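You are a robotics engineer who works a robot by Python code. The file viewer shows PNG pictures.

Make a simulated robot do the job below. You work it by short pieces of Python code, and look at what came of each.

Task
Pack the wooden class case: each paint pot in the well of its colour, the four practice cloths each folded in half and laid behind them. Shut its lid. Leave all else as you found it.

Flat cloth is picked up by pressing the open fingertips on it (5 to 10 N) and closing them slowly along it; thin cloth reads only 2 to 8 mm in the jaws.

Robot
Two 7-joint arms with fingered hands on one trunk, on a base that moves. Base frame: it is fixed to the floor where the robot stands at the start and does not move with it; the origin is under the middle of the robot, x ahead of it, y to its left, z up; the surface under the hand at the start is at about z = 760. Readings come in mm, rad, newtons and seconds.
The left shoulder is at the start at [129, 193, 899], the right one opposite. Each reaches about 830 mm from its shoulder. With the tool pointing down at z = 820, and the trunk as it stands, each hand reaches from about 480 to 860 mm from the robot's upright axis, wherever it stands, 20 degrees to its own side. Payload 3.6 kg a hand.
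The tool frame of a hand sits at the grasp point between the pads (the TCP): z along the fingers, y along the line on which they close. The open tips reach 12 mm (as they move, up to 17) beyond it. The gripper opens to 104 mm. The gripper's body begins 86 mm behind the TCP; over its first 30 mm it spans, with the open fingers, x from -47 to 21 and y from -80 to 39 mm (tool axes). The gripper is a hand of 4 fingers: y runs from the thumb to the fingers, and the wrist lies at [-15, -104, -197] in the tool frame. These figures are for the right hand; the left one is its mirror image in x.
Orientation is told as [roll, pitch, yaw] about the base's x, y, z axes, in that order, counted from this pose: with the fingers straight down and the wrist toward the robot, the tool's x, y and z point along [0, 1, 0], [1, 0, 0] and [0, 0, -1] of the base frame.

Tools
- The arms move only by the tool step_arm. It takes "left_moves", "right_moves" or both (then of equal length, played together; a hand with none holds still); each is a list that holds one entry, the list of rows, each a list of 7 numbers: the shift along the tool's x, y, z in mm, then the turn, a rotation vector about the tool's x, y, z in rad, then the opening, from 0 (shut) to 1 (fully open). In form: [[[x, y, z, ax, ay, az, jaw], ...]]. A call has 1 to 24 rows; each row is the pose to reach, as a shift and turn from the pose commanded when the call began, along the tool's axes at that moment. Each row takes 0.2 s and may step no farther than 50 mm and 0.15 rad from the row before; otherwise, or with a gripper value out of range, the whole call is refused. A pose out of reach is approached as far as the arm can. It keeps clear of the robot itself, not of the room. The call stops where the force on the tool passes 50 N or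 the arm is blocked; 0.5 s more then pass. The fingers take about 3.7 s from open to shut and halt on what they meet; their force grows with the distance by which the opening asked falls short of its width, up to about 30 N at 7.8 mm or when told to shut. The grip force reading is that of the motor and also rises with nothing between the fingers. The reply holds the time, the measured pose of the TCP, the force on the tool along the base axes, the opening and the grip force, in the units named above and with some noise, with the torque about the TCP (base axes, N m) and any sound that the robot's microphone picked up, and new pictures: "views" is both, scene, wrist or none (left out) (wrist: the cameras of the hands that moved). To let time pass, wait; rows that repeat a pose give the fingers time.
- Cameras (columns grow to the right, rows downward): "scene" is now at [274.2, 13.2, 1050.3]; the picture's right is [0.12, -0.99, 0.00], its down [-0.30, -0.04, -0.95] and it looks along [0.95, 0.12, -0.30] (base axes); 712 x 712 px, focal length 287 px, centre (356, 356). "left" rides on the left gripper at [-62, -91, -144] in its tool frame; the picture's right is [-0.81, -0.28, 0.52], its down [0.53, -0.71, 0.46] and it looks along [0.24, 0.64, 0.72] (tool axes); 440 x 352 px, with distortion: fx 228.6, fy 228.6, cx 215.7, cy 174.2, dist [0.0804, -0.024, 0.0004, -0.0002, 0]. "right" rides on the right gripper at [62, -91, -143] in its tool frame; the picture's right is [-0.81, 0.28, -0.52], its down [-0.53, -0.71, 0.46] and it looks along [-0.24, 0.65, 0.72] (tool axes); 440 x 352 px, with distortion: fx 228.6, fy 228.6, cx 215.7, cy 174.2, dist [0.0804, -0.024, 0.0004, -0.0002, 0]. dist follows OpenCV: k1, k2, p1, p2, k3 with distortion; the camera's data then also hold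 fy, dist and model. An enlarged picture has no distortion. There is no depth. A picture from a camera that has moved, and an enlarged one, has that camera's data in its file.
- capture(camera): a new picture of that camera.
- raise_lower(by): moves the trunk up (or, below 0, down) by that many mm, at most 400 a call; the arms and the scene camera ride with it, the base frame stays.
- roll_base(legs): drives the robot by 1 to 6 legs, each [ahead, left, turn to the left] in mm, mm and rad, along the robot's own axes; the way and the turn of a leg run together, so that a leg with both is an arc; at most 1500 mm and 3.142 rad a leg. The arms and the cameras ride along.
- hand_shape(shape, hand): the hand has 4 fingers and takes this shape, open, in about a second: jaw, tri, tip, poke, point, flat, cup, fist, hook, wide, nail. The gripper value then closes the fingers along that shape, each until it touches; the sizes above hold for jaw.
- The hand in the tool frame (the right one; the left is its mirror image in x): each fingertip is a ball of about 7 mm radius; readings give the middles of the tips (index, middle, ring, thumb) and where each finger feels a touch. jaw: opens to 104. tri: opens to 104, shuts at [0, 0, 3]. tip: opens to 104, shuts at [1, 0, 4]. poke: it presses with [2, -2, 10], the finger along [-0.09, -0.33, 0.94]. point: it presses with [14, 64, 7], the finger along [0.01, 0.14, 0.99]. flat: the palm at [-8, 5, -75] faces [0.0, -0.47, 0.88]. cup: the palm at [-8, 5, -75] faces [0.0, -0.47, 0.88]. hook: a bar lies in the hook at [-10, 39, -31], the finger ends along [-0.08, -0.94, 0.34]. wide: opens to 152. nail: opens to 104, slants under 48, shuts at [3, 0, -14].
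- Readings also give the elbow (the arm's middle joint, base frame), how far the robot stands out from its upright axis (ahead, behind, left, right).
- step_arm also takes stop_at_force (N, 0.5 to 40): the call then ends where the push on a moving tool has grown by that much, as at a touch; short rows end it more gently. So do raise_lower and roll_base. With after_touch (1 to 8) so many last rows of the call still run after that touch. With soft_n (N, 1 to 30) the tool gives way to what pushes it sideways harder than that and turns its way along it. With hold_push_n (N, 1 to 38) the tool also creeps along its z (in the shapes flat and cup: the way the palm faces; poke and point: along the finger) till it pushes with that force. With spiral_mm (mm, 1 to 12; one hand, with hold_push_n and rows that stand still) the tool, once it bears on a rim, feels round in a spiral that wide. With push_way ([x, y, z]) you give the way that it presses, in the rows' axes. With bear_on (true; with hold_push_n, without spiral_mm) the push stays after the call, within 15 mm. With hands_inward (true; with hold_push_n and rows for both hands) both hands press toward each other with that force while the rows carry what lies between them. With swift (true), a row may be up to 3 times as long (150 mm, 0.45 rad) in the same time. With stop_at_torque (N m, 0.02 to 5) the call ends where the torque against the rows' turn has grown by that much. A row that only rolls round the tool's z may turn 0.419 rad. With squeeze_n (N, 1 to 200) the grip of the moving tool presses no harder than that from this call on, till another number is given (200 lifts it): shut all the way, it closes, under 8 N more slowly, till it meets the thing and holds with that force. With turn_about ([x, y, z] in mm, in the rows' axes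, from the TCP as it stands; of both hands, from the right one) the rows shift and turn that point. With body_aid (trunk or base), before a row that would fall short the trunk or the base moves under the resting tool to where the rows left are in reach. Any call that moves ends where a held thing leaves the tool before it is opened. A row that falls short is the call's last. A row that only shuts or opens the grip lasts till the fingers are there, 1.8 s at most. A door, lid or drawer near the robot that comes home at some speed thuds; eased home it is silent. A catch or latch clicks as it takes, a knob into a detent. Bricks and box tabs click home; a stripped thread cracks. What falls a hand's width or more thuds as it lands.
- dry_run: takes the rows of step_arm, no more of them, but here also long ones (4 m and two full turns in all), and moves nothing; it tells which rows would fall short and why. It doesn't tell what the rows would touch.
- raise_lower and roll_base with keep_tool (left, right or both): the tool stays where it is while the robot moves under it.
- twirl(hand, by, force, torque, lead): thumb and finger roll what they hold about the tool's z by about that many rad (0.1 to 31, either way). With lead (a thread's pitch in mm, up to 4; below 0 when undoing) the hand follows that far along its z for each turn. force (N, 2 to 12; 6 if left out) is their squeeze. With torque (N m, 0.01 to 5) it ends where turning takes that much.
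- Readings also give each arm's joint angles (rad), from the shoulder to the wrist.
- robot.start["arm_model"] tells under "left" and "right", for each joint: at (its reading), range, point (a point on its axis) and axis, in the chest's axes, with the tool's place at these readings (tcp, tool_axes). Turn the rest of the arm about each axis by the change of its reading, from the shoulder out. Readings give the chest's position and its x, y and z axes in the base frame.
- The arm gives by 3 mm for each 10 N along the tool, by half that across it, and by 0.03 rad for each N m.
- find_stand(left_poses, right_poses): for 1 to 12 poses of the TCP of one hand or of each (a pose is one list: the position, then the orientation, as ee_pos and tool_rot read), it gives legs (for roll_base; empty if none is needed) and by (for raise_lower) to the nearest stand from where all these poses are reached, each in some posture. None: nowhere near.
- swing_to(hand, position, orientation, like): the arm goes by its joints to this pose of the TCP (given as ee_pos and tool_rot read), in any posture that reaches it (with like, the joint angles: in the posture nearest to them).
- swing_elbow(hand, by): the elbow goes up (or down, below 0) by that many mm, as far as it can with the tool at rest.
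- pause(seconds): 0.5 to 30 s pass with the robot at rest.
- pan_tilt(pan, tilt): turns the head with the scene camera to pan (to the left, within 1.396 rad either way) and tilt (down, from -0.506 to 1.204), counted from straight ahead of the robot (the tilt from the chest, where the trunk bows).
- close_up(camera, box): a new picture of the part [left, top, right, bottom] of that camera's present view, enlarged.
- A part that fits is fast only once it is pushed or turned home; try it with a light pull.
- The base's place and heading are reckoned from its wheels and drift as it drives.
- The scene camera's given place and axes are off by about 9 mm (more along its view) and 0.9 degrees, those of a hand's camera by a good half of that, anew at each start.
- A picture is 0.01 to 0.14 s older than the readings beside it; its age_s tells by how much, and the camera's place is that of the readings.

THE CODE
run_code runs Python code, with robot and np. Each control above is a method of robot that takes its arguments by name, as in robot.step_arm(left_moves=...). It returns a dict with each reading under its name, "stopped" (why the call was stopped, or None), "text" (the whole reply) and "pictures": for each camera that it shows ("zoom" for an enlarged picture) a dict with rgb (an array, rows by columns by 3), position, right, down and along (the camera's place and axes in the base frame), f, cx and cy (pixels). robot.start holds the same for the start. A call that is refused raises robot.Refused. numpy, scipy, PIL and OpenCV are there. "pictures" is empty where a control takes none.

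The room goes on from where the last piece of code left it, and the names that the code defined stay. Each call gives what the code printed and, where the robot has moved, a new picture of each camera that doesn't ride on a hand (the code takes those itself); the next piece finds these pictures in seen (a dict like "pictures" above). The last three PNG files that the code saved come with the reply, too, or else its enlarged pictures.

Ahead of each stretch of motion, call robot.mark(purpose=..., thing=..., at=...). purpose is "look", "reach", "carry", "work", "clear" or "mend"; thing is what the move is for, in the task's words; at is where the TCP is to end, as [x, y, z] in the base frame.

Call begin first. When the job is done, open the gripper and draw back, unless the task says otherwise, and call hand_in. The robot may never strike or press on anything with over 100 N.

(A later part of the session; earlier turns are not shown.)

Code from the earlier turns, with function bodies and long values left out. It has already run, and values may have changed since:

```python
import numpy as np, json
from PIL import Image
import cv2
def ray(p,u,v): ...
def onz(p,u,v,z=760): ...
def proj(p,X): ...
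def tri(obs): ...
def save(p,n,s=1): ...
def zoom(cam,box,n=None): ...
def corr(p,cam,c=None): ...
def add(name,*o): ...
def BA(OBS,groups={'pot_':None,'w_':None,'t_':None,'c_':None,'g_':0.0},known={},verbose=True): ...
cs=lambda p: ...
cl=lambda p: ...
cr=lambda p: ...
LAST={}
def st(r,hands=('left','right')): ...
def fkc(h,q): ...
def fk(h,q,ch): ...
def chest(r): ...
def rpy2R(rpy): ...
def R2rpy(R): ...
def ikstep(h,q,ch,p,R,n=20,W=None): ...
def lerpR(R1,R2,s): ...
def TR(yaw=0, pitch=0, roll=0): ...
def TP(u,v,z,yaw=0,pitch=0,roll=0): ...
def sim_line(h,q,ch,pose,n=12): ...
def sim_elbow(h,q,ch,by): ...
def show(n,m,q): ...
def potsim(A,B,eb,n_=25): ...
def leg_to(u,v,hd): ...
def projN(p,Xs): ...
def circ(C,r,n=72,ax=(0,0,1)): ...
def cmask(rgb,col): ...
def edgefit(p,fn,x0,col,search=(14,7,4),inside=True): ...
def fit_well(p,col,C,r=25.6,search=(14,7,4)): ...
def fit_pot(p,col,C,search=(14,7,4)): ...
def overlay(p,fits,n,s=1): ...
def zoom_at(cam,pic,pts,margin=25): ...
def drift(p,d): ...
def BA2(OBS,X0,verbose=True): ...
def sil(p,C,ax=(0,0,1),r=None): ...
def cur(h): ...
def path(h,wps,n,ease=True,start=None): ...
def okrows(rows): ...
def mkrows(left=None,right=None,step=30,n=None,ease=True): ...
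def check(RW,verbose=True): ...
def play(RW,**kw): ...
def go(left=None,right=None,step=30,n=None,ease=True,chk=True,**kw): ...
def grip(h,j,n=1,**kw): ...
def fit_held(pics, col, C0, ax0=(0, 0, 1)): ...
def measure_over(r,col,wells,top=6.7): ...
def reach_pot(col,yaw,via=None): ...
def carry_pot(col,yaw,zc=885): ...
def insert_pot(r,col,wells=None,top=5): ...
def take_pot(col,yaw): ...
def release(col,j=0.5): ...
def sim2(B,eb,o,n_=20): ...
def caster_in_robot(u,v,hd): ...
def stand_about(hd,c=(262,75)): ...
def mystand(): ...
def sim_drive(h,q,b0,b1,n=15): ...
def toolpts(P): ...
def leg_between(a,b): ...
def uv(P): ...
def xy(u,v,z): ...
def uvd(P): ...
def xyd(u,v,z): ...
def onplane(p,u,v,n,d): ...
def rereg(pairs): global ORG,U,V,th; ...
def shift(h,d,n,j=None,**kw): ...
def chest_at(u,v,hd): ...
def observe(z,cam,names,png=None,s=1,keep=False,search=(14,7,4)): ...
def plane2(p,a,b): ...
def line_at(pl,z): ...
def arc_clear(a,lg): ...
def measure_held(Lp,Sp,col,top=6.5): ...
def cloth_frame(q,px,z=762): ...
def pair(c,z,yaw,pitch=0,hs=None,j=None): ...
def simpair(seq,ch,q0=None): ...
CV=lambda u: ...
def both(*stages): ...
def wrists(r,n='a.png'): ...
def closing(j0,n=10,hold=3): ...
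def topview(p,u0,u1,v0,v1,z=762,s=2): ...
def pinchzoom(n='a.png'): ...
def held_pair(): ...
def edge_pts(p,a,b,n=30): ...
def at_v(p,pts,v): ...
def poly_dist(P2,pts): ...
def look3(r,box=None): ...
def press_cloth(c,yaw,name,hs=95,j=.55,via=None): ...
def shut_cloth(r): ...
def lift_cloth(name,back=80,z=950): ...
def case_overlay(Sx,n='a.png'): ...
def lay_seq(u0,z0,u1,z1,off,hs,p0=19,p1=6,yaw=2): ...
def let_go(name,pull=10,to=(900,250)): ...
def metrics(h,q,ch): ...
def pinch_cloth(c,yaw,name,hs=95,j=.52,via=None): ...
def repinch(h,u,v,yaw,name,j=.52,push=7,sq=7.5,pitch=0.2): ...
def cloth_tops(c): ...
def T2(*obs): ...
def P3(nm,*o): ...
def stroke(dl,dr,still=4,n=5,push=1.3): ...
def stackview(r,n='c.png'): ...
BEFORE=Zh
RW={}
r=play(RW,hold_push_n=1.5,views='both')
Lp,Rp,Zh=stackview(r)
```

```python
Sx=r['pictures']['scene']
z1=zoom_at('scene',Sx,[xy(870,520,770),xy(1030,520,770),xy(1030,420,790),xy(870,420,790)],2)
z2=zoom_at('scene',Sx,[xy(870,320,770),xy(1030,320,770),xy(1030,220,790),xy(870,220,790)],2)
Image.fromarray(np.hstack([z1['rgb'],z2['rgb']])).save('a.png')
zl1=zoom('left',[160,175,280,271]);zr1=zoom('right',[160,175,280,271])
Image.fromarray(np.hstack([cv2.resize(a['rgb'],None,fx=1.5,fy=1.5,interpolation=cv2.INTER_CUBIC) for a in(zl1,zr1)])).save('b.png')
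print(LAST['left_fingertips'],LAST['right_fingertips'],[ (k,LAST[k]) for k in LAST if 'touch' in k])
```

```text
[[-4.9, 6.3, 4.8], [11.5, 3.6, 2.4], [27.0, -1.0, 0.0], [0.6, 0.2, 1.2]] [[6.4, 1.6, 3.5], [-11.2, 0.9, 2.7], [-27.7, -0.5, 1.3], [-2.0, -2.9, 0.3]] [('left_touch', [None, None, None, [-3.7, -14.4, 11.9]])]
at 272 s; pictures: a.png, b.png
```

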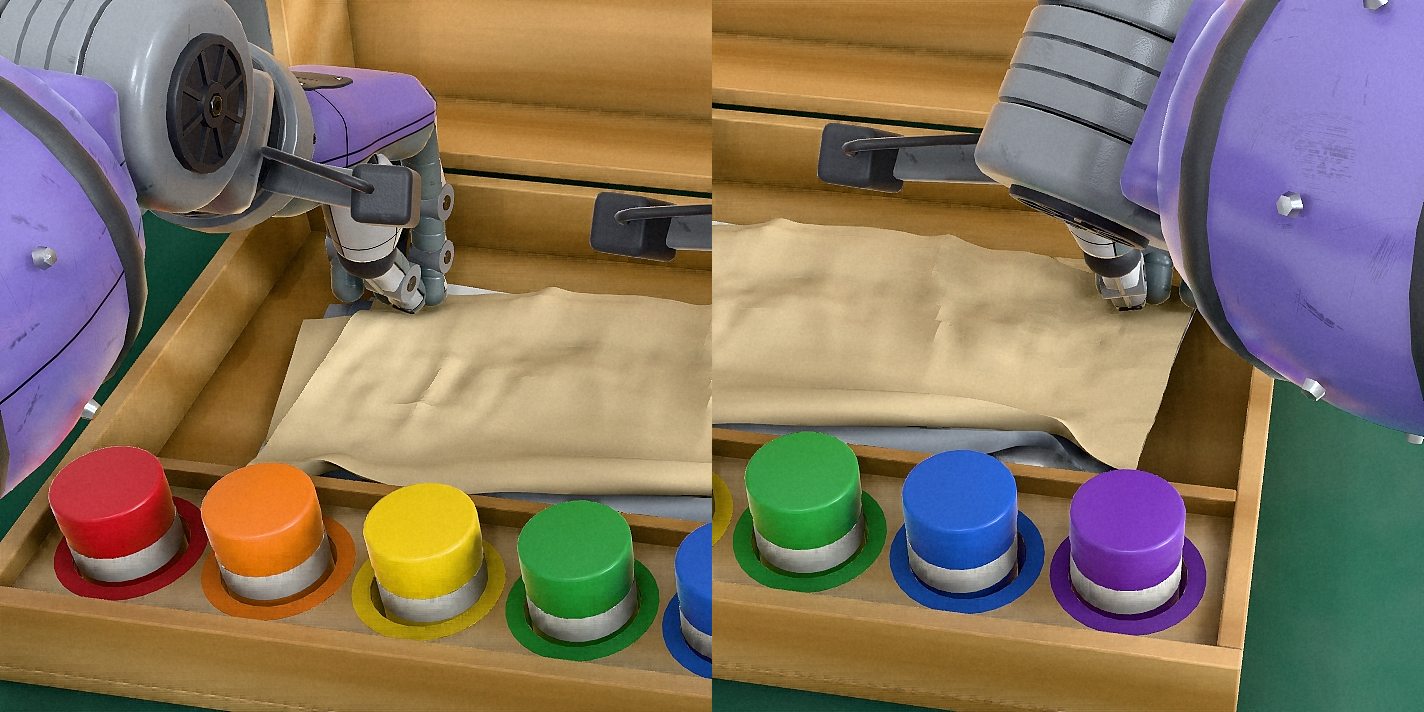

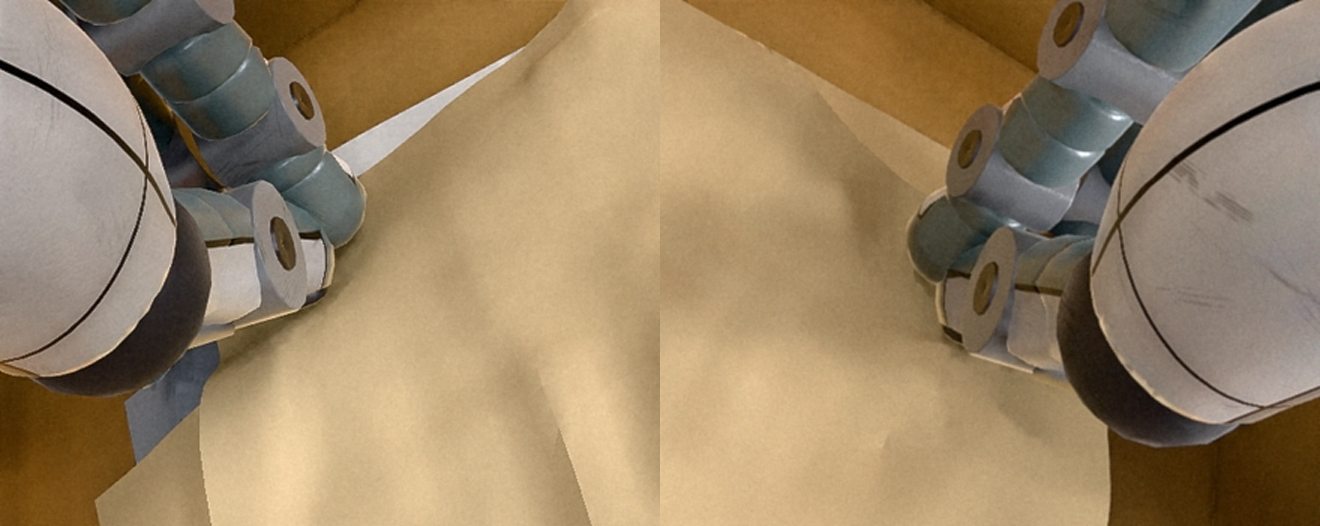

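```python
def slide(tl,tr,n=6):
    RW={}
    for h,t in(('left',tl),('right',tr)):
        if t is None: continue
        p,R=cur(h);a=uv(p)
        RW[h]=np.array([[*(xyd((t[0]-a[0])*s,(t[1]-a[1])*s,t[2]-a[2])@R),0,0,0,0] for s in np.arange(1,n+1)/n])
    return play(RW,views='both')
r=slide((981,486,784.3),(1004,274,785.6));Lp,Rp,Zh=stackview(r)
```

```text
left joints allow a turn about the tool's z of : [0.175, -1.047]
right joints allow a turn about the tool's z of : [0.175, -0.524]
stops so far : 1
left uvz [981.4 486.2 783.8] rot [-0.003, -0.171, -0.316] F [0.4, -1.0, 0.9] open 0.0 grip 13.5 elbow [556.6 477.  983. ] q [1.672, 0.356, -0.852, 0.71, 0.855, -0.74, 0.047]
right uvz [1003.7  274.2  785.2] rot [0.002, -0.169, -0.311] F [0.0, -0.3, 0.8] open 0.0 grip 14.0 elbow [ 662.8   62.6 1029. ] q [1.915, -0.052, -1.662, 0.595, 0.744, -0.878, 1.187]
t 273.0 base uv [258.5 128.8] head 11.0 chest [354.0, 29.3, 1111.6] [0.8329, -0.1269, -0.5386]
at 273 s; pictures: scene, a.png, b.png, c.png
```

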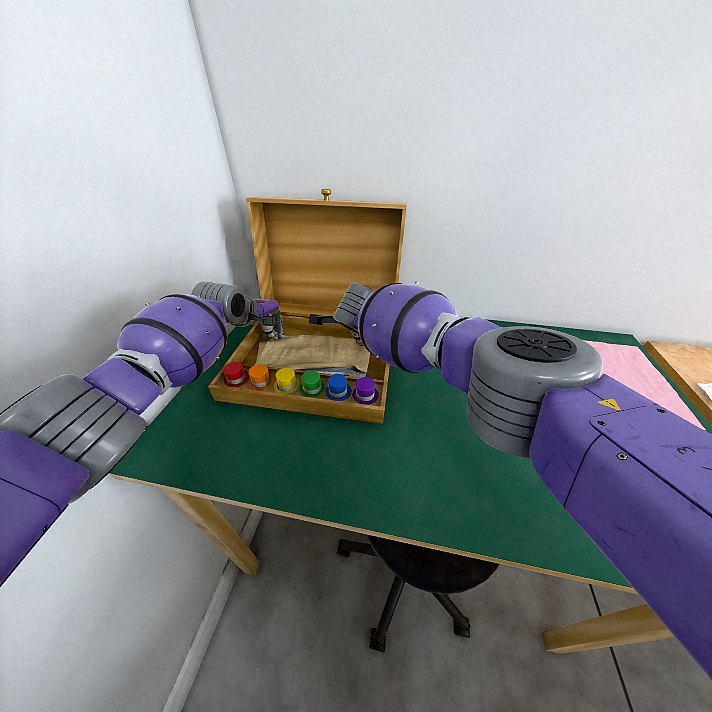

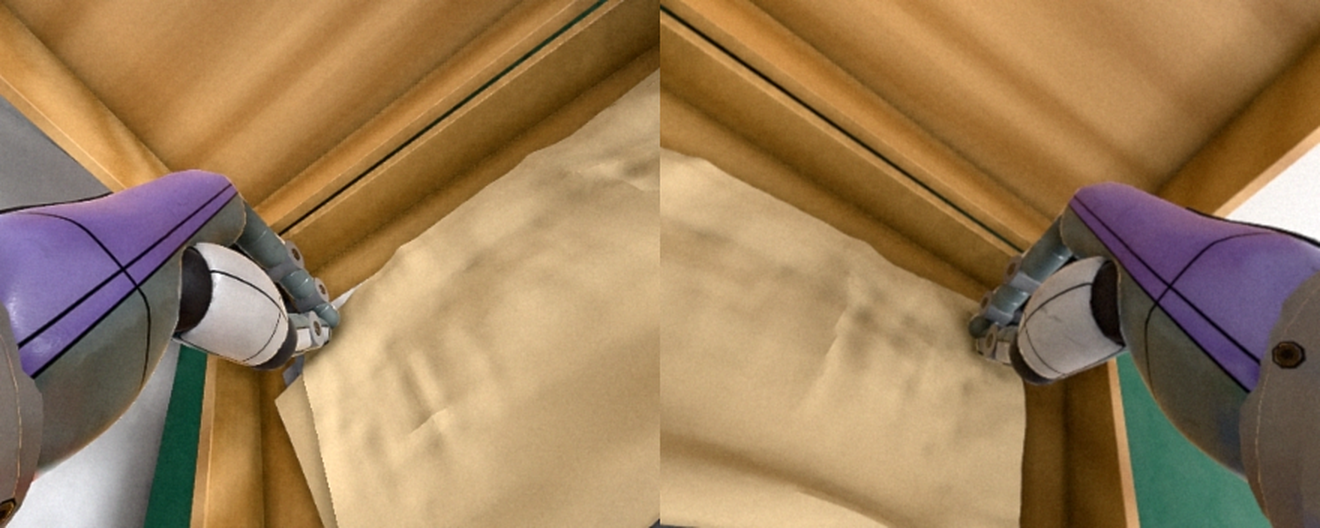

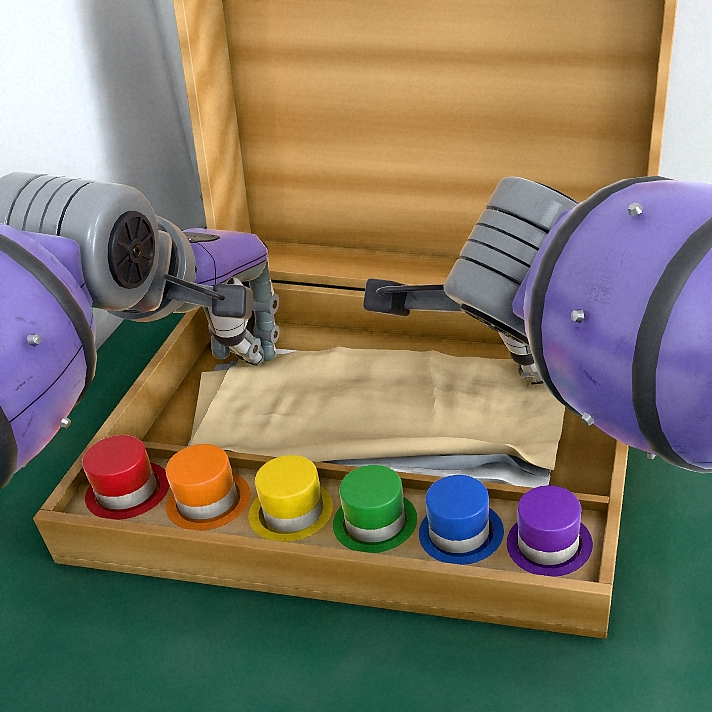

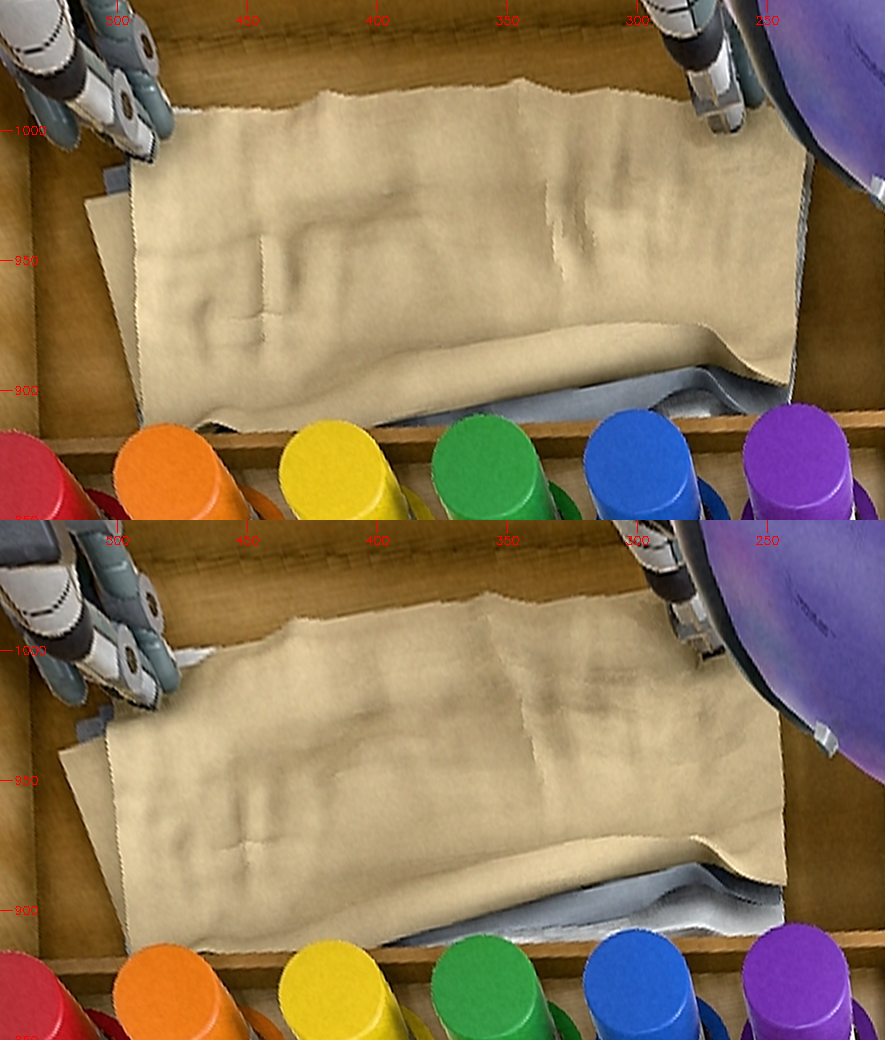

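```python
print(LAST['time_s'],uv(cur('left')[0]),uv(cur('right')[0]))
def slides(L,R_,**kw):
    RW={}
    for h,W in(('left',L),('right',R_)):
        if not W: continue
        p,R=cur(h);a=uv(p);b=a.copy();rows=[]
        for t,n in W:
            t=np.array(t,float)
            for s in np.arange(1,n+1)/n: rows.append([*(xyd(*(b+(t-b)*s-a))@R),0,0,0,0])
            b=t
        RW[h]=np.array(rows)
    return play(RW,views='both',**kw)
r=slides([((992,467,783.6),5),((992,467,786.8),2),((983,485,786.8),5)],[((990,258,785),5),((990,258,788),2),((1003,273,788),5)])
Lp,Rp,Zh=stackview(r)
```

```text
273.0 [981.4 486.2 783.8] [1003.7  274.2  785.2]
left joints allow a turn about the tool's z of : [0.175, -1.047]
right joints allow a turn about the tool's z of : [0.175, -0.524]
stops so far : 1
left uvz [983.  485.4 786.6] rot [-0.002, -0.169, -0.316] F [0.3, -0.6, -0.1] open 0.0 grip 14.0 elbow [558.2 475.4 984. ] q [1.677, 0.349, -0.841, 0.702, 0.85, -0.747, 0.042]
right uvz [1003.7  272.6  787.3] rot [0.002, -0.169, -0.311] F [0.3, -0.1, -0.1] open 0.0 grip 13.8 elbow [ 664.4   57.9 1030. ] q [1.915, -0.038, -1.648, 0.618, 0.73, -0.89, 1.19]
t 275.9 base uv [258.4 128.7] head 11.0 chest [354.1, 29.0, 1111.6] [0.8329, -0.1268, -0.5388]
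at 276 s; pictures: scene, a.png, b.png, c.png
```

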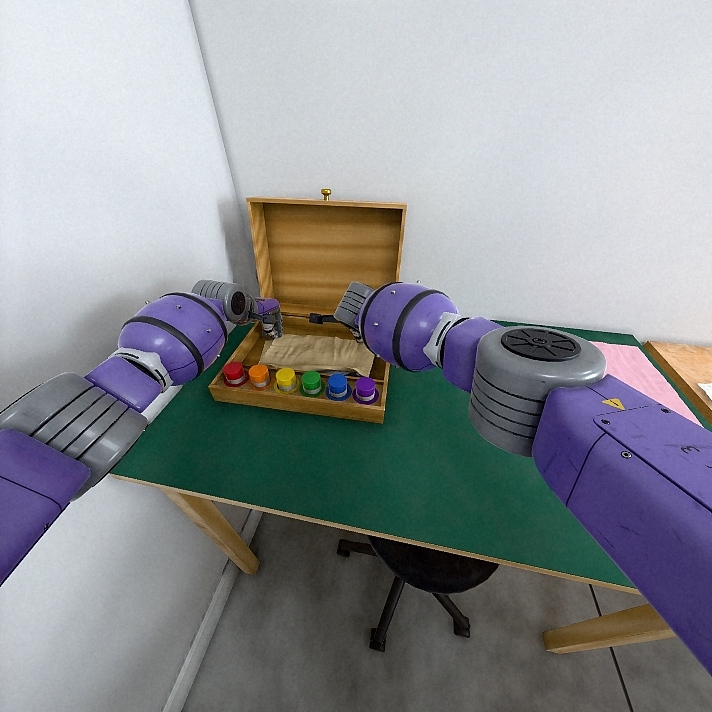

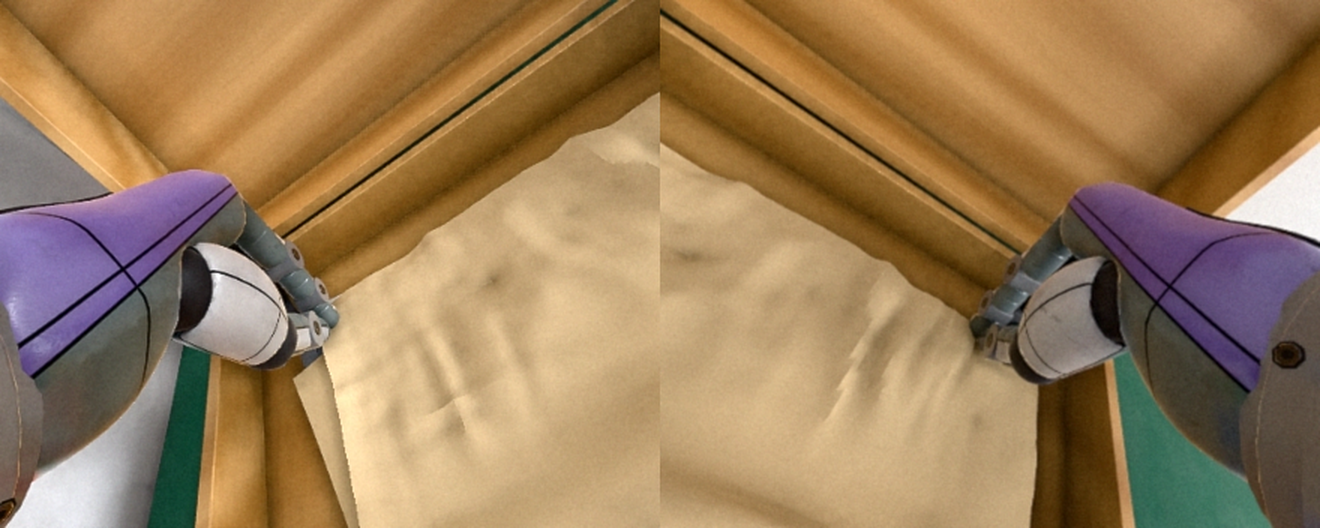

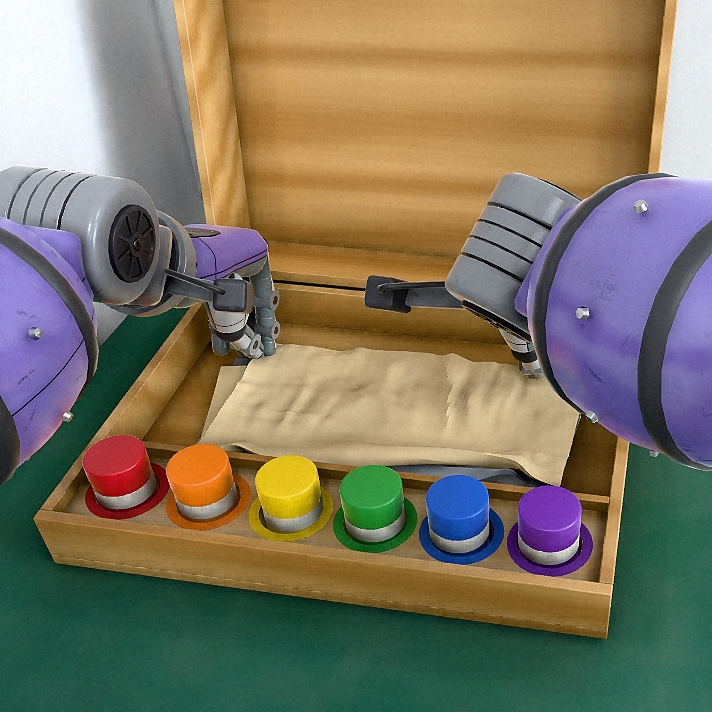

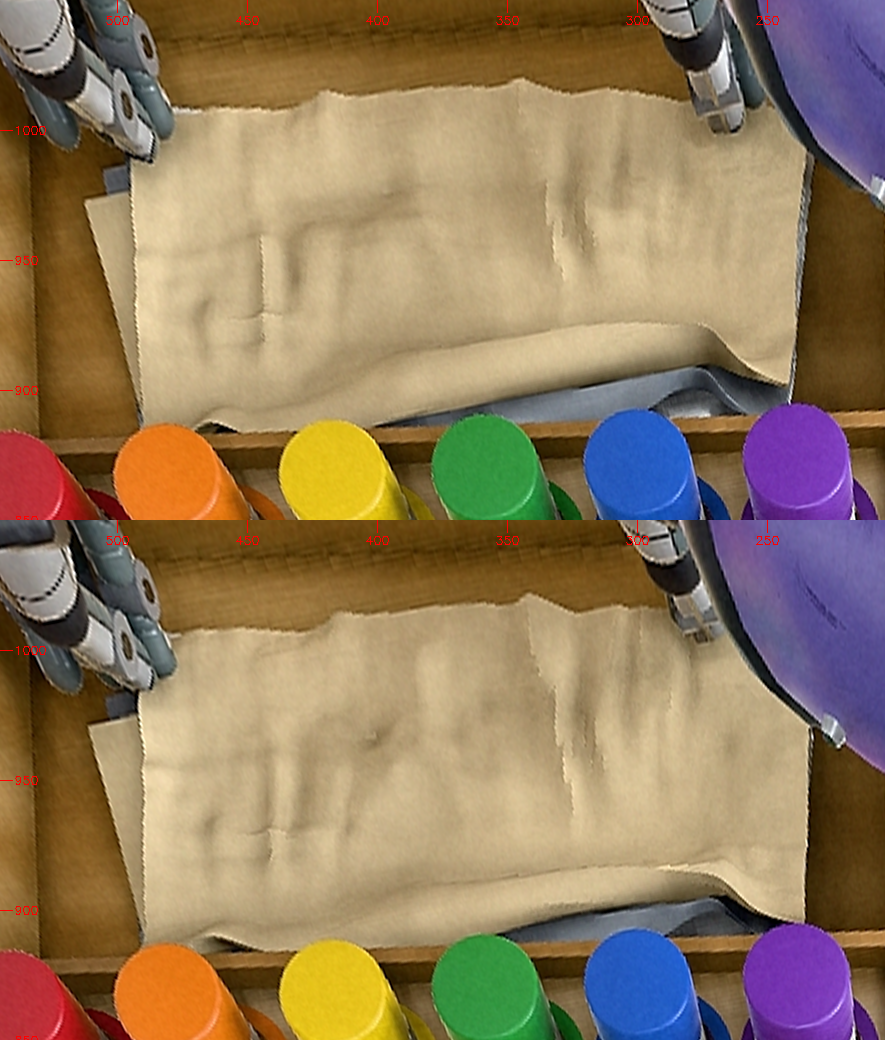

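```python
for pit,yw in((12,12),(14,12),(16,12),(14,20)):
    print('pitch',pit,'yaw',yw)
    A={'left':TP(990,430,805,-8,10),'right':TP(1015,262,808,yw,pit)}
    B={'left':TP(997,405,784,-12,10),'right':TP(1029,262,782,yw,pit)}
    Q=simpair([('a',A),('b',B)],chest(LAST))
    ca=uv(B['left'][0]+B['left'][1]@np.array([-62,-91,-144]));cb=uv(B['right'][0]+B['right'][1]@np.array([62,-91,-144]));print(ca.round(),cb.round())
zr1=zoom('right',[130,150,270,262],'a.png')
Image.fromarray(topview(cr(zr1),970,1050,230,330,771,6)).save('b.png')
```

```text
pitch 12 yaw 12
left
a            wall    84 tab    94 lim 0.67@4 err 0.0 elbow [567. 463. 989.] [1.7, 0.3, -0.85, 0.74, 0.93, -0.79, -0.09]
b            wall   108 tab    95 lim 0.55@4 err 0.1 elbow [578. 437. 990.] [1.71, 0.21, -0.83, 0.58, 1.01, -0.73, -0.26]
right
a            wall   426 tab   105 lim 0.37@2 err 0.0 elbow [ 677.   18. 1038.] [1.95, 0.09, -1.64, 0.77, 0.77, -0.78, 1.05]
b            wall   426 tab    93 lim 0.38@2 err 0.1 elbow [ 664.   53. 1024.] [1.89, -0.02, -1.63, 0.5, 0.83, -0.66, 0.91]
[872. 368. 910.] [900. 298. 904.]
pitch 14 yaw 12
left
a            wall    84 tab    94 lim 0.67@4 err 0.0 elbow [567. 463. 989.] [1.7, 0.3, -0.85, 0.74, 0.93, -0.79, -0.09]
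b            wall   108 tab    95 lim 0.55@4 err 0.1 elbow [578. 437. 990.] [1.71, 0.21, -0.83, 0.58, 1.01, -0.73, -0.26]
right
a            wall   424 tab   104 lim 0.37@2 err 0.0 elbow [ 678.   12. 1037.] [1.94, 0.12, -1.66, 0.82, 0.7, -0.78, 1.12]
b            wall   424 tab    88 lim 0.41@2 err 0.1 elbow [ 667.   42. 1022.] [1.89, 0.01, -1.66, 0.58, 0.75, -0.66, 1.02]
[872. 368. 910.] [896. 297. 900.]
pitch 16 yaw 12
left
a            wall    84 tab    94 lim 0.67@4 err 0.0 elbow [567. 463. 989.] [1.7, 0.3, -0.85, 0.74, 0.93, -0.79, -0.09]
b            wall   108 tab    95 lim 0.55@4 err 0.1 elbow [578. 437. 990.] [1.71, 0.21, -0.83, 0.58, 1.01, -0.73, -0.26]
right
a            wall   423 tab   104 lim 0.37@2 err 0.0 elbow [ 678.    6. 1036.] [1.94, 0.13, -1.68, 0.87, 0.64, -0.77, 1.2]
b            wall   423 tab    83 lim 0.44@2 err 0.1 elbow [ 669.   34. 1021.] [1.89, 0.04, -1.68, 0.64, 0.67, -0.65, 1.12]
[872. 368. 910.] [892. 296. 895.]
pitch 14 yaw 20
left
a            wall    84 tab    94 lim 0.67@4 err 0.0 elbow [567. 463. 989.] [1.7, 0.3, -0.85, 0.74, 0.93, -0.79, -0.09]
b            wall   108 tab    95 lim 0.55@4 err 0.1 elbow [578. 437. 990.] [1.71, 0.21, -0.83, 0.58, 1.01, -0.73, -0.26]
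right
a            wall   421 tab   104 lim 0.38@2 err 0.1 elbow [ 680.   -2. 1037.] [1.94, 0.16, -1.65, 0.84, 0.8, -0.67, 0.94]
b            wall   421 tab    88 lim 0.46@2 err 0.1 elbow [ 671.   28. 1022.] [1.89, 0.06, -1.64, 0.6, 0.88, -0.56, 0.8]
[872. 368. 910.] [892. 278. 900.]
at 276 s; pictures: a.png, b.png
```

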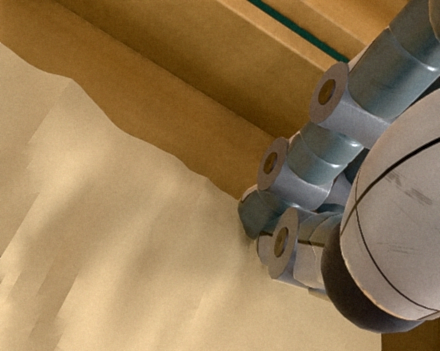

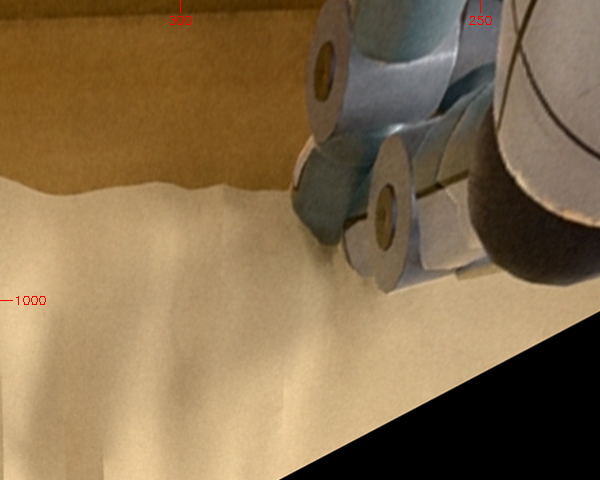

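```python
r=slides([((987,477,790),1),((993,464,789),2),((993,464,785.3),2),((982,484,785.3),5)],[((1003.7,272.6,787.3),5),((1005,279,787.3),5)])
Lp,Rp,Zh=stackview(r)
```

```text
left joints allow a turn about the tool's z of : [0.175, -1.047]
right joints allow a turn about the tool's z of : [0.175, -0.524]
stops so far : 1
left uvz [981.7 483.8 785.6] rot [-0.003, -0.169, -0.316] F [0.4, -0.5, -0.1] open 0.0 grip 14.2 elbow [556.9 476.  982. ] q [1.669, 0.351, -0.833, 0.721, 0.834, -0.754, 0.052]
right uvz [1004.5  279.2  787.5] rot [0.002, -0.169, -0.311] F [0.4, 0.0, 0.1] open 0.0 grip 2.7 elbow [ 660.1   70.1 1029. ] q [1.911, -0.079, -1.639, 0.555, 0.738, -0.874, 1.166]
t 278.4 base uv [258.4 128.7] head 11.0 chest [354.1, 29.1, 1111.6] [0.8328, -0.1268, -0.5388]
at 278 s; pictures: scene, a.png, b.png, c.png
```

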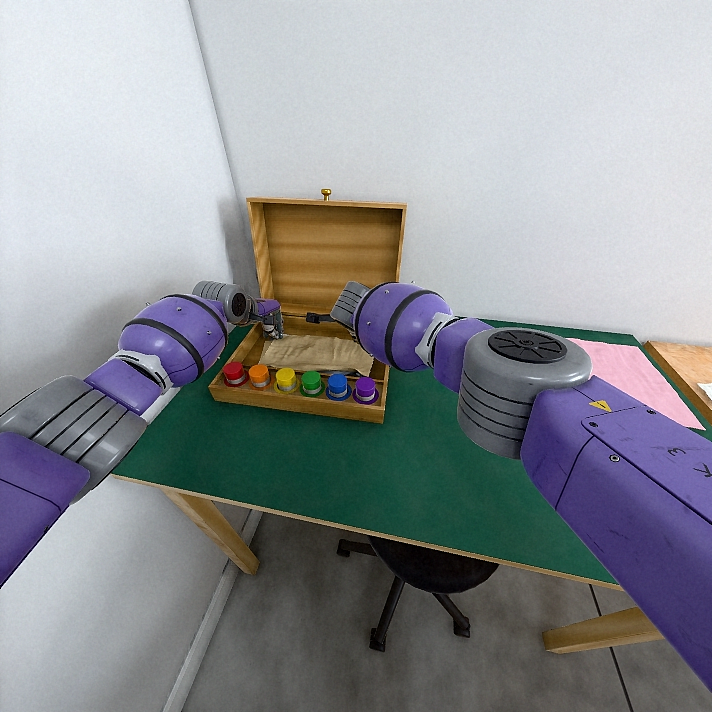

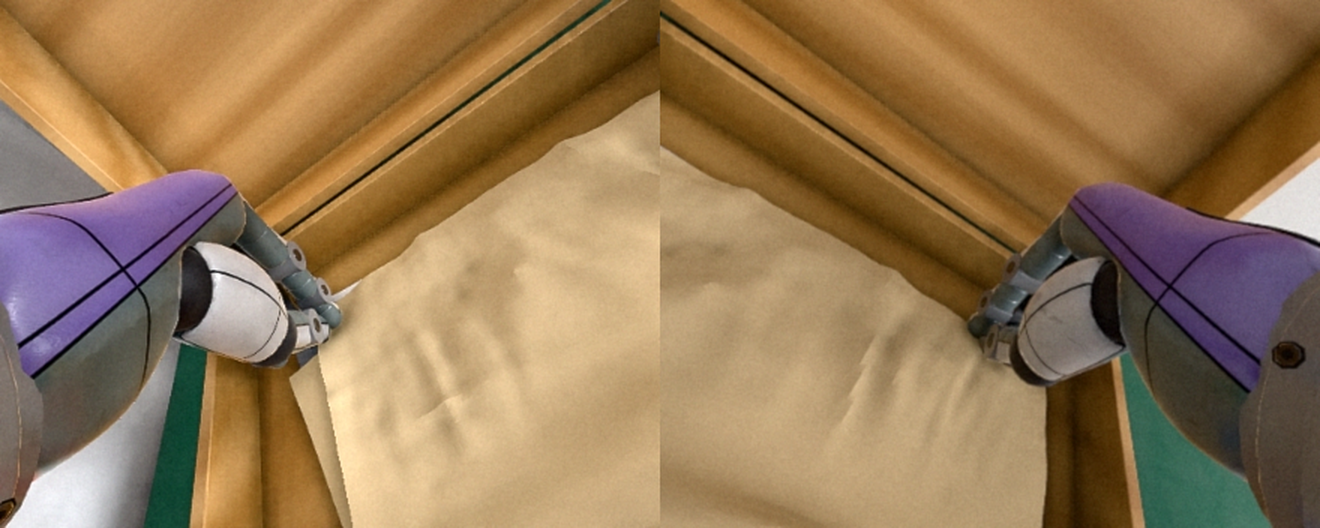

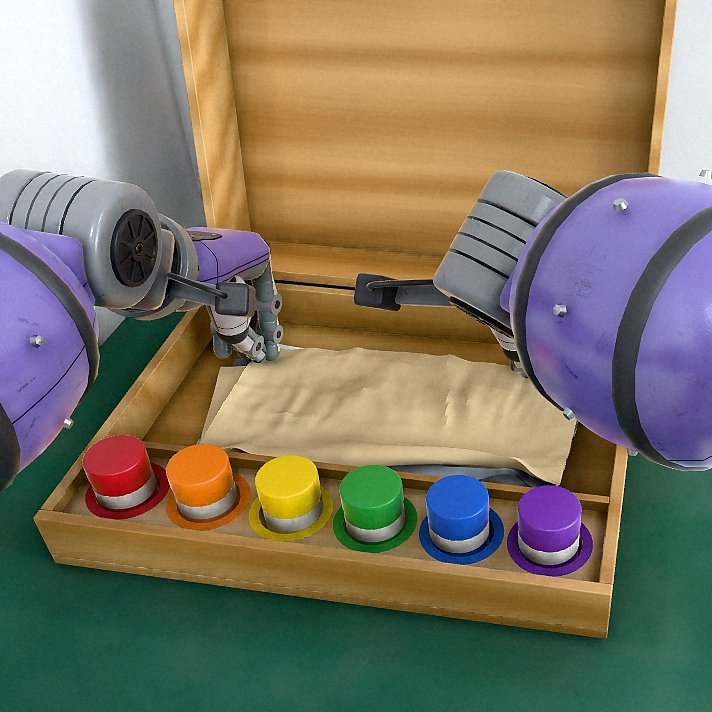

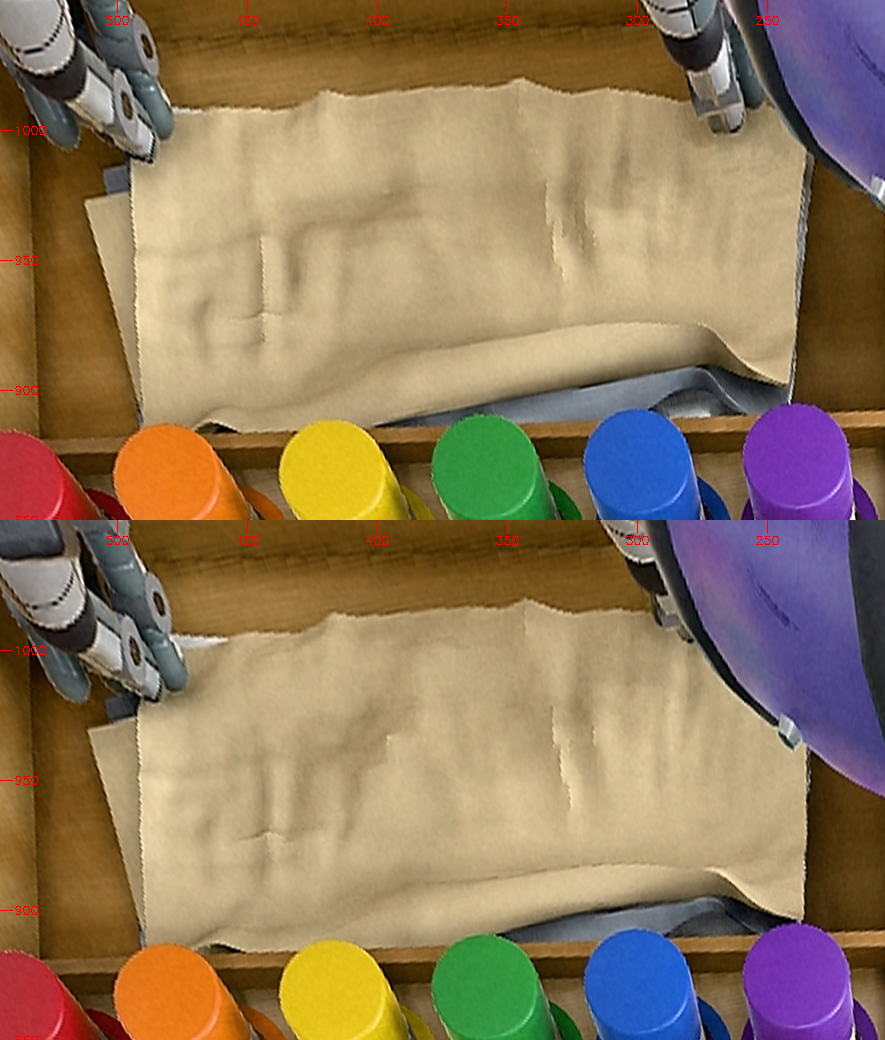

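```python
r=go(left=[(*TP(984,480,795,1,10),0),(*TP(992,440,799,-6,10),0),(*TP(997,408,792,-12,10),0)],
     right=[(*TP(1004,278,796,3,10),0),(*TP(1010,270,802,8,12),0),(*TP(1018,261,803,12,13),0)],n=7,views='both')
Lp,Rp,Zh=look3(r)
zr1=zoom('right',[130,170,270,282])
Image.fromarray(np.hstack([cv2.resize(zr1['rgb'],(600,480),interpolation=cv2.INTER_CUBIC),topview(cr(zr1),970,1050,220,320,770,6)])).save('c.png')
```

```text
left[7]      wall    85 tab    97 lim 0.57@4 err 0.1 elbow [578. 440. 992.] [1.72, 0.22, -0.82, 0.6, 1.0, -0.75, -0.25]
right[7]     wall   426 tab   111 lim 0.35@2 err 0.0 elbow [ 676.   19. 1035.] [1.93, 0.09, -1.65, 0.76, 0.74, -0.76, 1.07]
dry: ['every row is in reach']
left joints allow a turn about the tool's z of : [0.0, -1.047]
right joints allow a turn about the tool's z of : [0.524, -0.349]
stops so far : 1
left uvz [997.5 408.2 791.6] rot [0.0, -0.178, -0.55] F [0.3, -0.3, 0.1] open 0.0 grip 2.9 elbow [577.6 438.8 993. ] q [1.71, 0.215, -0.806, 0.593, 0.995, -0.745, -0.267]
right uvz [1018.3  261.2  802.9] rot [-0.002, -0.223, -0.134] F [0.3, 0.0, -0.1] open 0.0 grip 2.9 elbow [ 675.3   21.4 1038. ] q [1.939, 0.082, -1.672, 0.742, 0.763, -0.749, 1.07]
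t 280.3 base uv [258.4 128.7] head 11.0 chest [353.8, 29.2, 1113.4] [0.8338, -0.127, -0.5372]
at 280 s; pictures: scene, a.png, b.png, c.png
```

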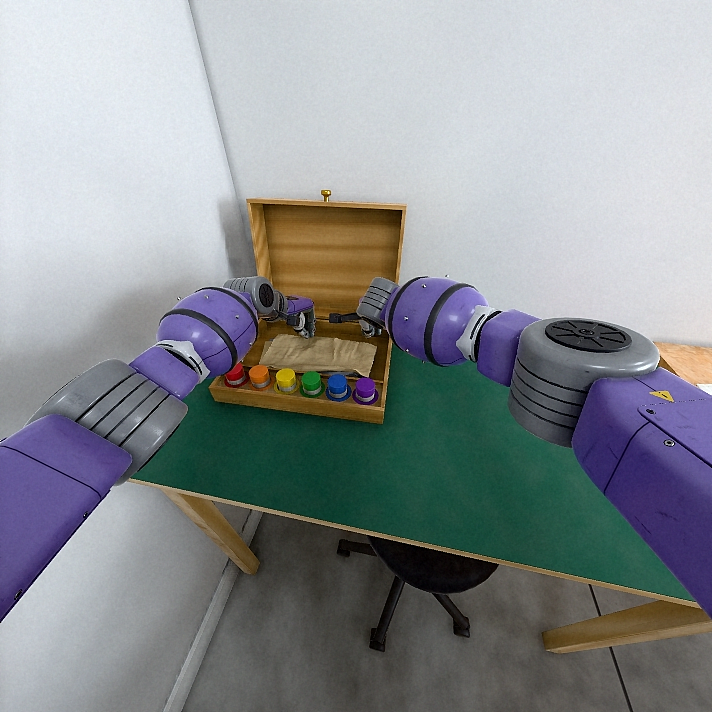

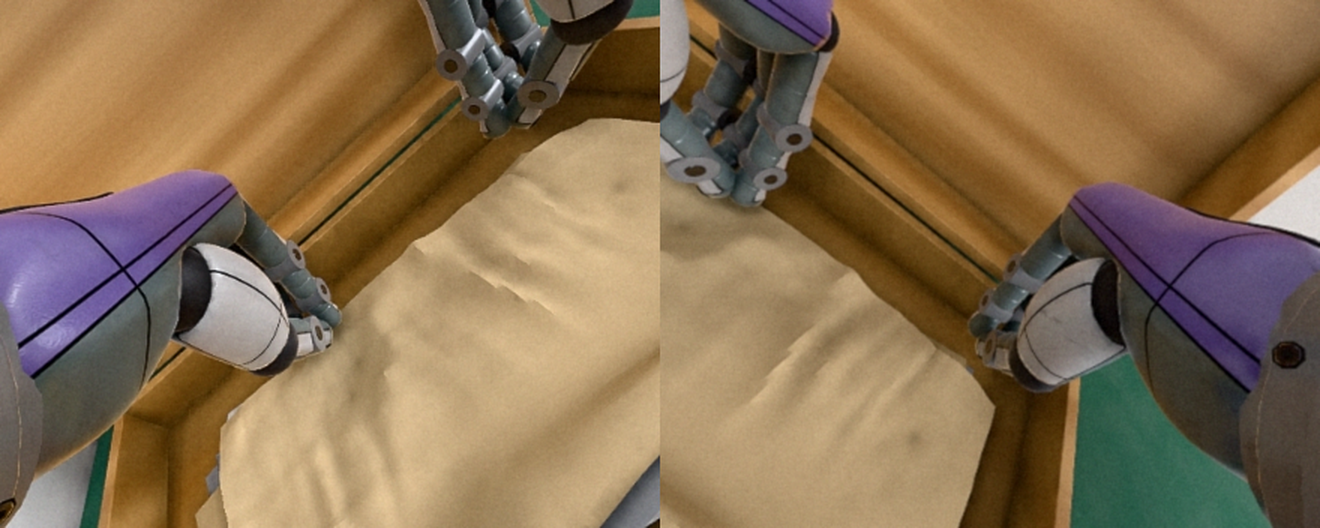

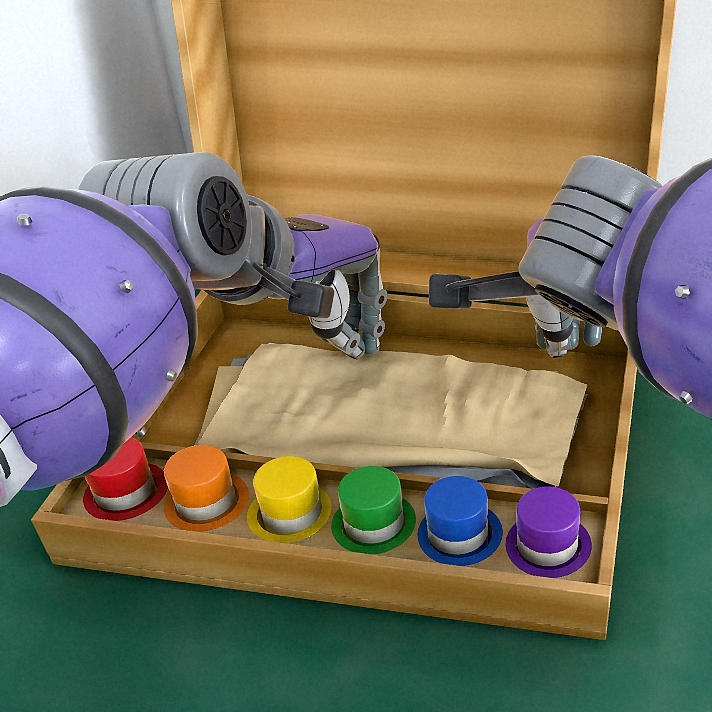

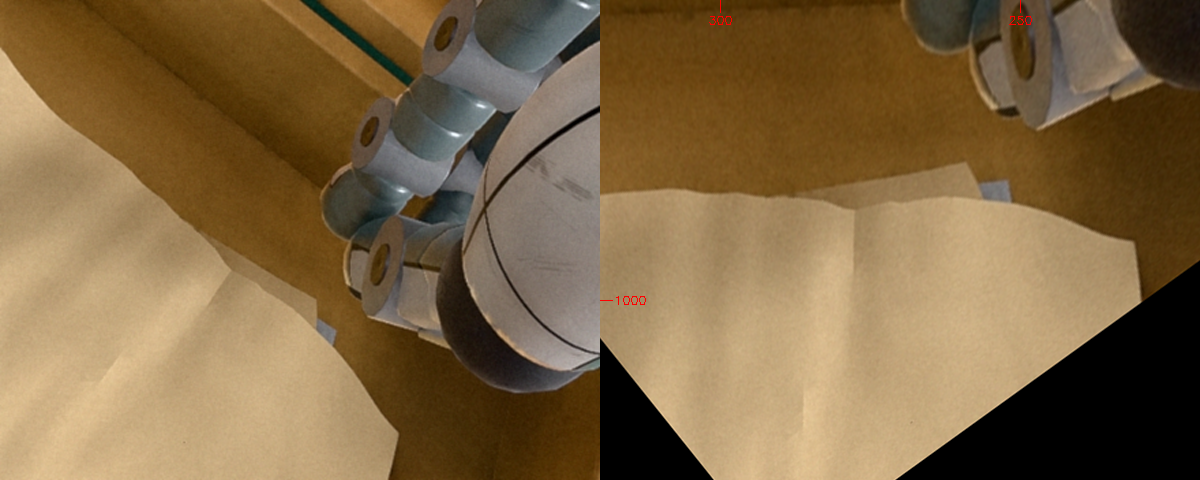

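```python
zl1=zoom('left',[270,0,410,112],'a.png')
p,R=cur('right');k=440/600
for nm,a,b in(('idx distal',(368,131),(475,108)),('idx mid',(443,34),(452,64)),('thumb disc',(380,263),(538,96))):
    x,e=tri([(cr(zr1),a[0]*k,a[1]*k),(cl(Lp),b[0]/1.5,b[1]/1.5)]);print(nm,((x-p)@R).round(1),uv(x).round(1),e)
print(LAST['right_fingertips'],LAST['left_fingertips'])
Image.fromarray(np.hstack([topview(cr(Rp),990,1090,220,340,zz,4) for zz in(766,799)])).save('b.png')
```

```text
idx distal [ 15.9   6.8 -13.2] [1018.6  277.5  817.2] [0.3, 0.3]
idx mid [ 18.2  14.  -37.2] [1019.9  280.2  842.2] [0.4, 0.4]
thumb disc [  8.  -17.7 -17.5] [996.  264.6 816.1] [0.6, 0.6]
[[6.7, 4.4, 3.8], [-11.2, 3.4, 4.5], [-27.7, 3.0, 0.3], [-1.0, -5.0, 1.1]] [[-7.1, 6.5, 5.6], [10.9, 4.5, 3.4], [28.2, 2.4, 0.4], [1.0, -1.5, 1.3]]
at 280 s; pictures: a.png, b.png
```

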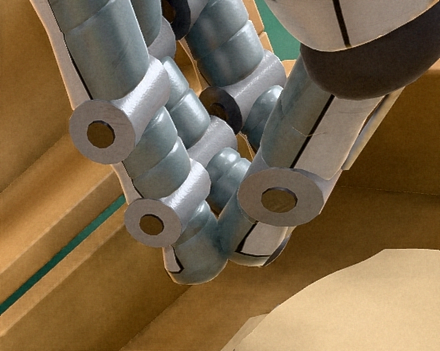

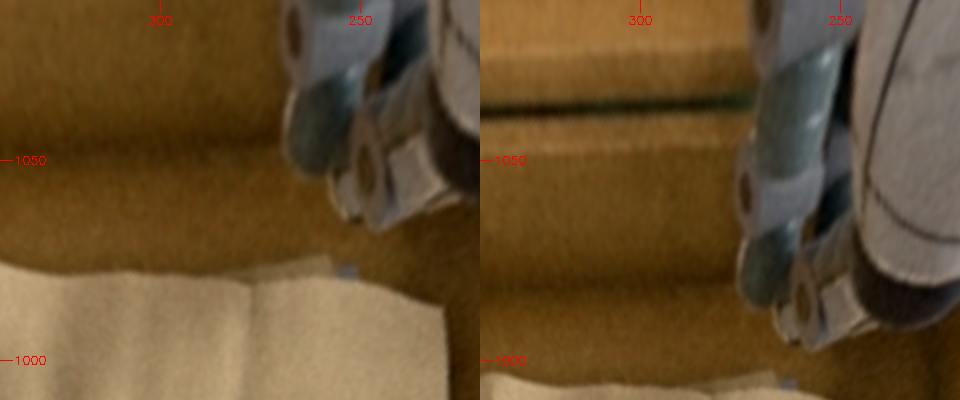

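```python
BEFORE=Zh
p,R=cur('right');a=uv(p);f=lambda u_,v_,z_:[*(xyd(u_-a[0],v_-a[1],z_-a[2])@R),0,0,0,0]
r=play({'right':np.array([f(1023,265,797),f(1026,267,790)]+[f(1026.5,267,786)]*6)},hold_push_n=5,bear_on=True,views='both')
print([(k,LAST[k]) for k in LAST if 'touch' in k],LAST['right_fingertips'])
zr1=zoom('right',[150,170,270,266]);zl1=zoom('left',[280,30,400,126])
Image.fromarray(np.hstack([cv2.resize(a['rgb'],None,fx=1.5,fy=1.5,interpolation=cv2.INTER_CUBIC) for a in(zl1,zr1)])).save('b.png')
```

```text
left_mean force : [0.23, -0.31, -0.14]
right_mean force : [-0.61, 0.58, 1.63]
right_still pressing with : 5
right joints allow a turn about the tool's z of : [0.175, -0.175]
stops so far : 1
right uvz [1028.4  267.7  779.6] rot [-0.002, -0.229, -0.133] F [0.6, 0.4, 2.7] open 0.0 grip 13.8 elbow [ 660.3   60.6 1022. ] q [1.883, -0.049, -1.646, 0.468, 0.812, -0.632, 0.942]
t 282.3 base uv [258.5 128.8] head 11.0 chest [353.6, 29.2, 1113.4] [0.8339, -0.127, -0.5371]
[('left_touch', [None, None, None, [-3.7, -14.4, 11.9]])] [[5.5, 2.5, 3.5], [-11.2, 1.9, 3.1], [-27.7, 0.5, 1.2], [-2.1, -2.1, 1.5]]
at 282 s; pictures: scene, b.png
```

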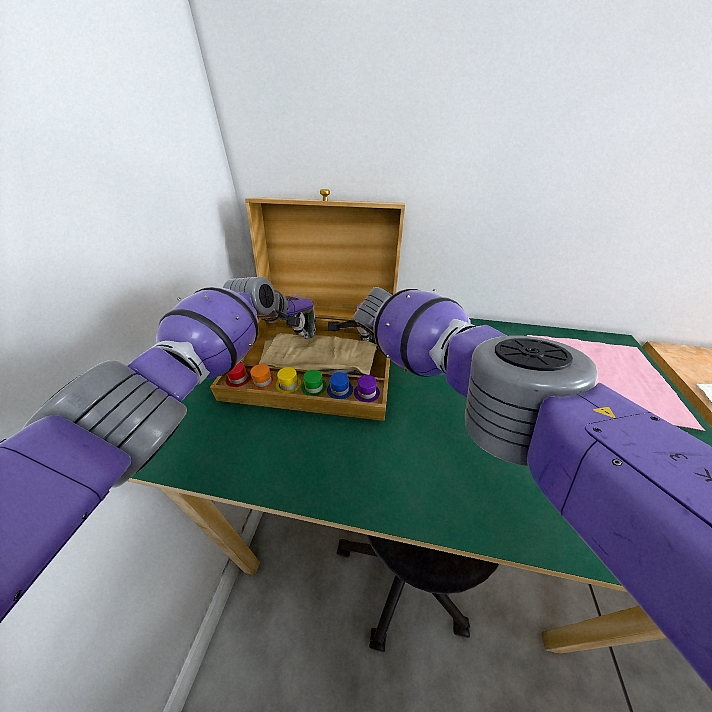

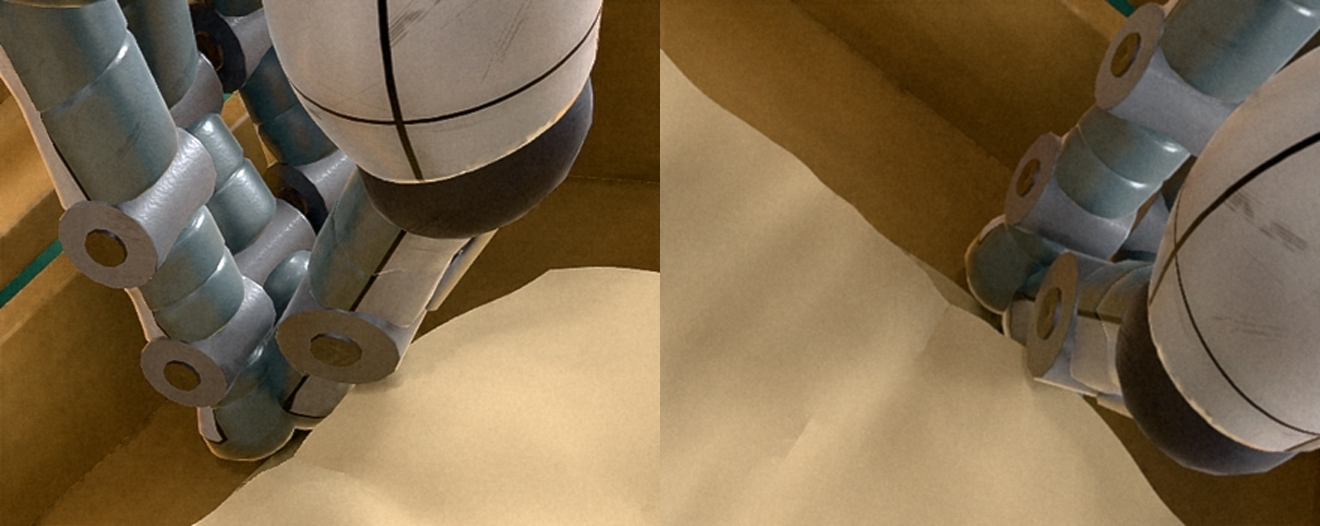

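```python
Lp,Rp,Z2=look3(r)
Image.fromarray(np.hstack([topview(cs(a),760,1100,160,570,799,1.6) for a in(BEFORE,Z2)])).save('c.png')
Image.fromarray(np.hstack([topview(cr(Rp),990,1090,220,340,zz,4) for zz in(766,799)])).save('a.png')
```

```text
Traceback (most recent call last):
  File "code118", line 1, in <module>
    Lp,Rp,Z2=look3(r)
             ~~~~~^^^
  File "code72", line 5, in look3
    Lp,Rp=r['pictures']['left'],r['pictures']['right'];wrists(r,'a.png')
          ~~~~~~~~~~~~~^^^^^^^^
KeyError: 'left'
at 282 s; pictures: none, as the robot has not moved
```

```python
def snap(): return {'pictures':{c:robot.capture(camera=c)['pictures'][c] for c in('scene','left','right')}}
rr=snap();Lp,Rp,Z2=look3(rr)
Image.fromarray(np.hstack([topview(cs(a),760,1100,160,570,799,1.6) for a in(BEFORE,Z2)])).save('c.png')
Image.fromarray(np.hstack([topview(cr(Rp),990,1090,220,340,zz,4) for zz in(766,799)])).save('a.png')
```

```text
at 282 s; pictures: b.png, c.png, a.png
```

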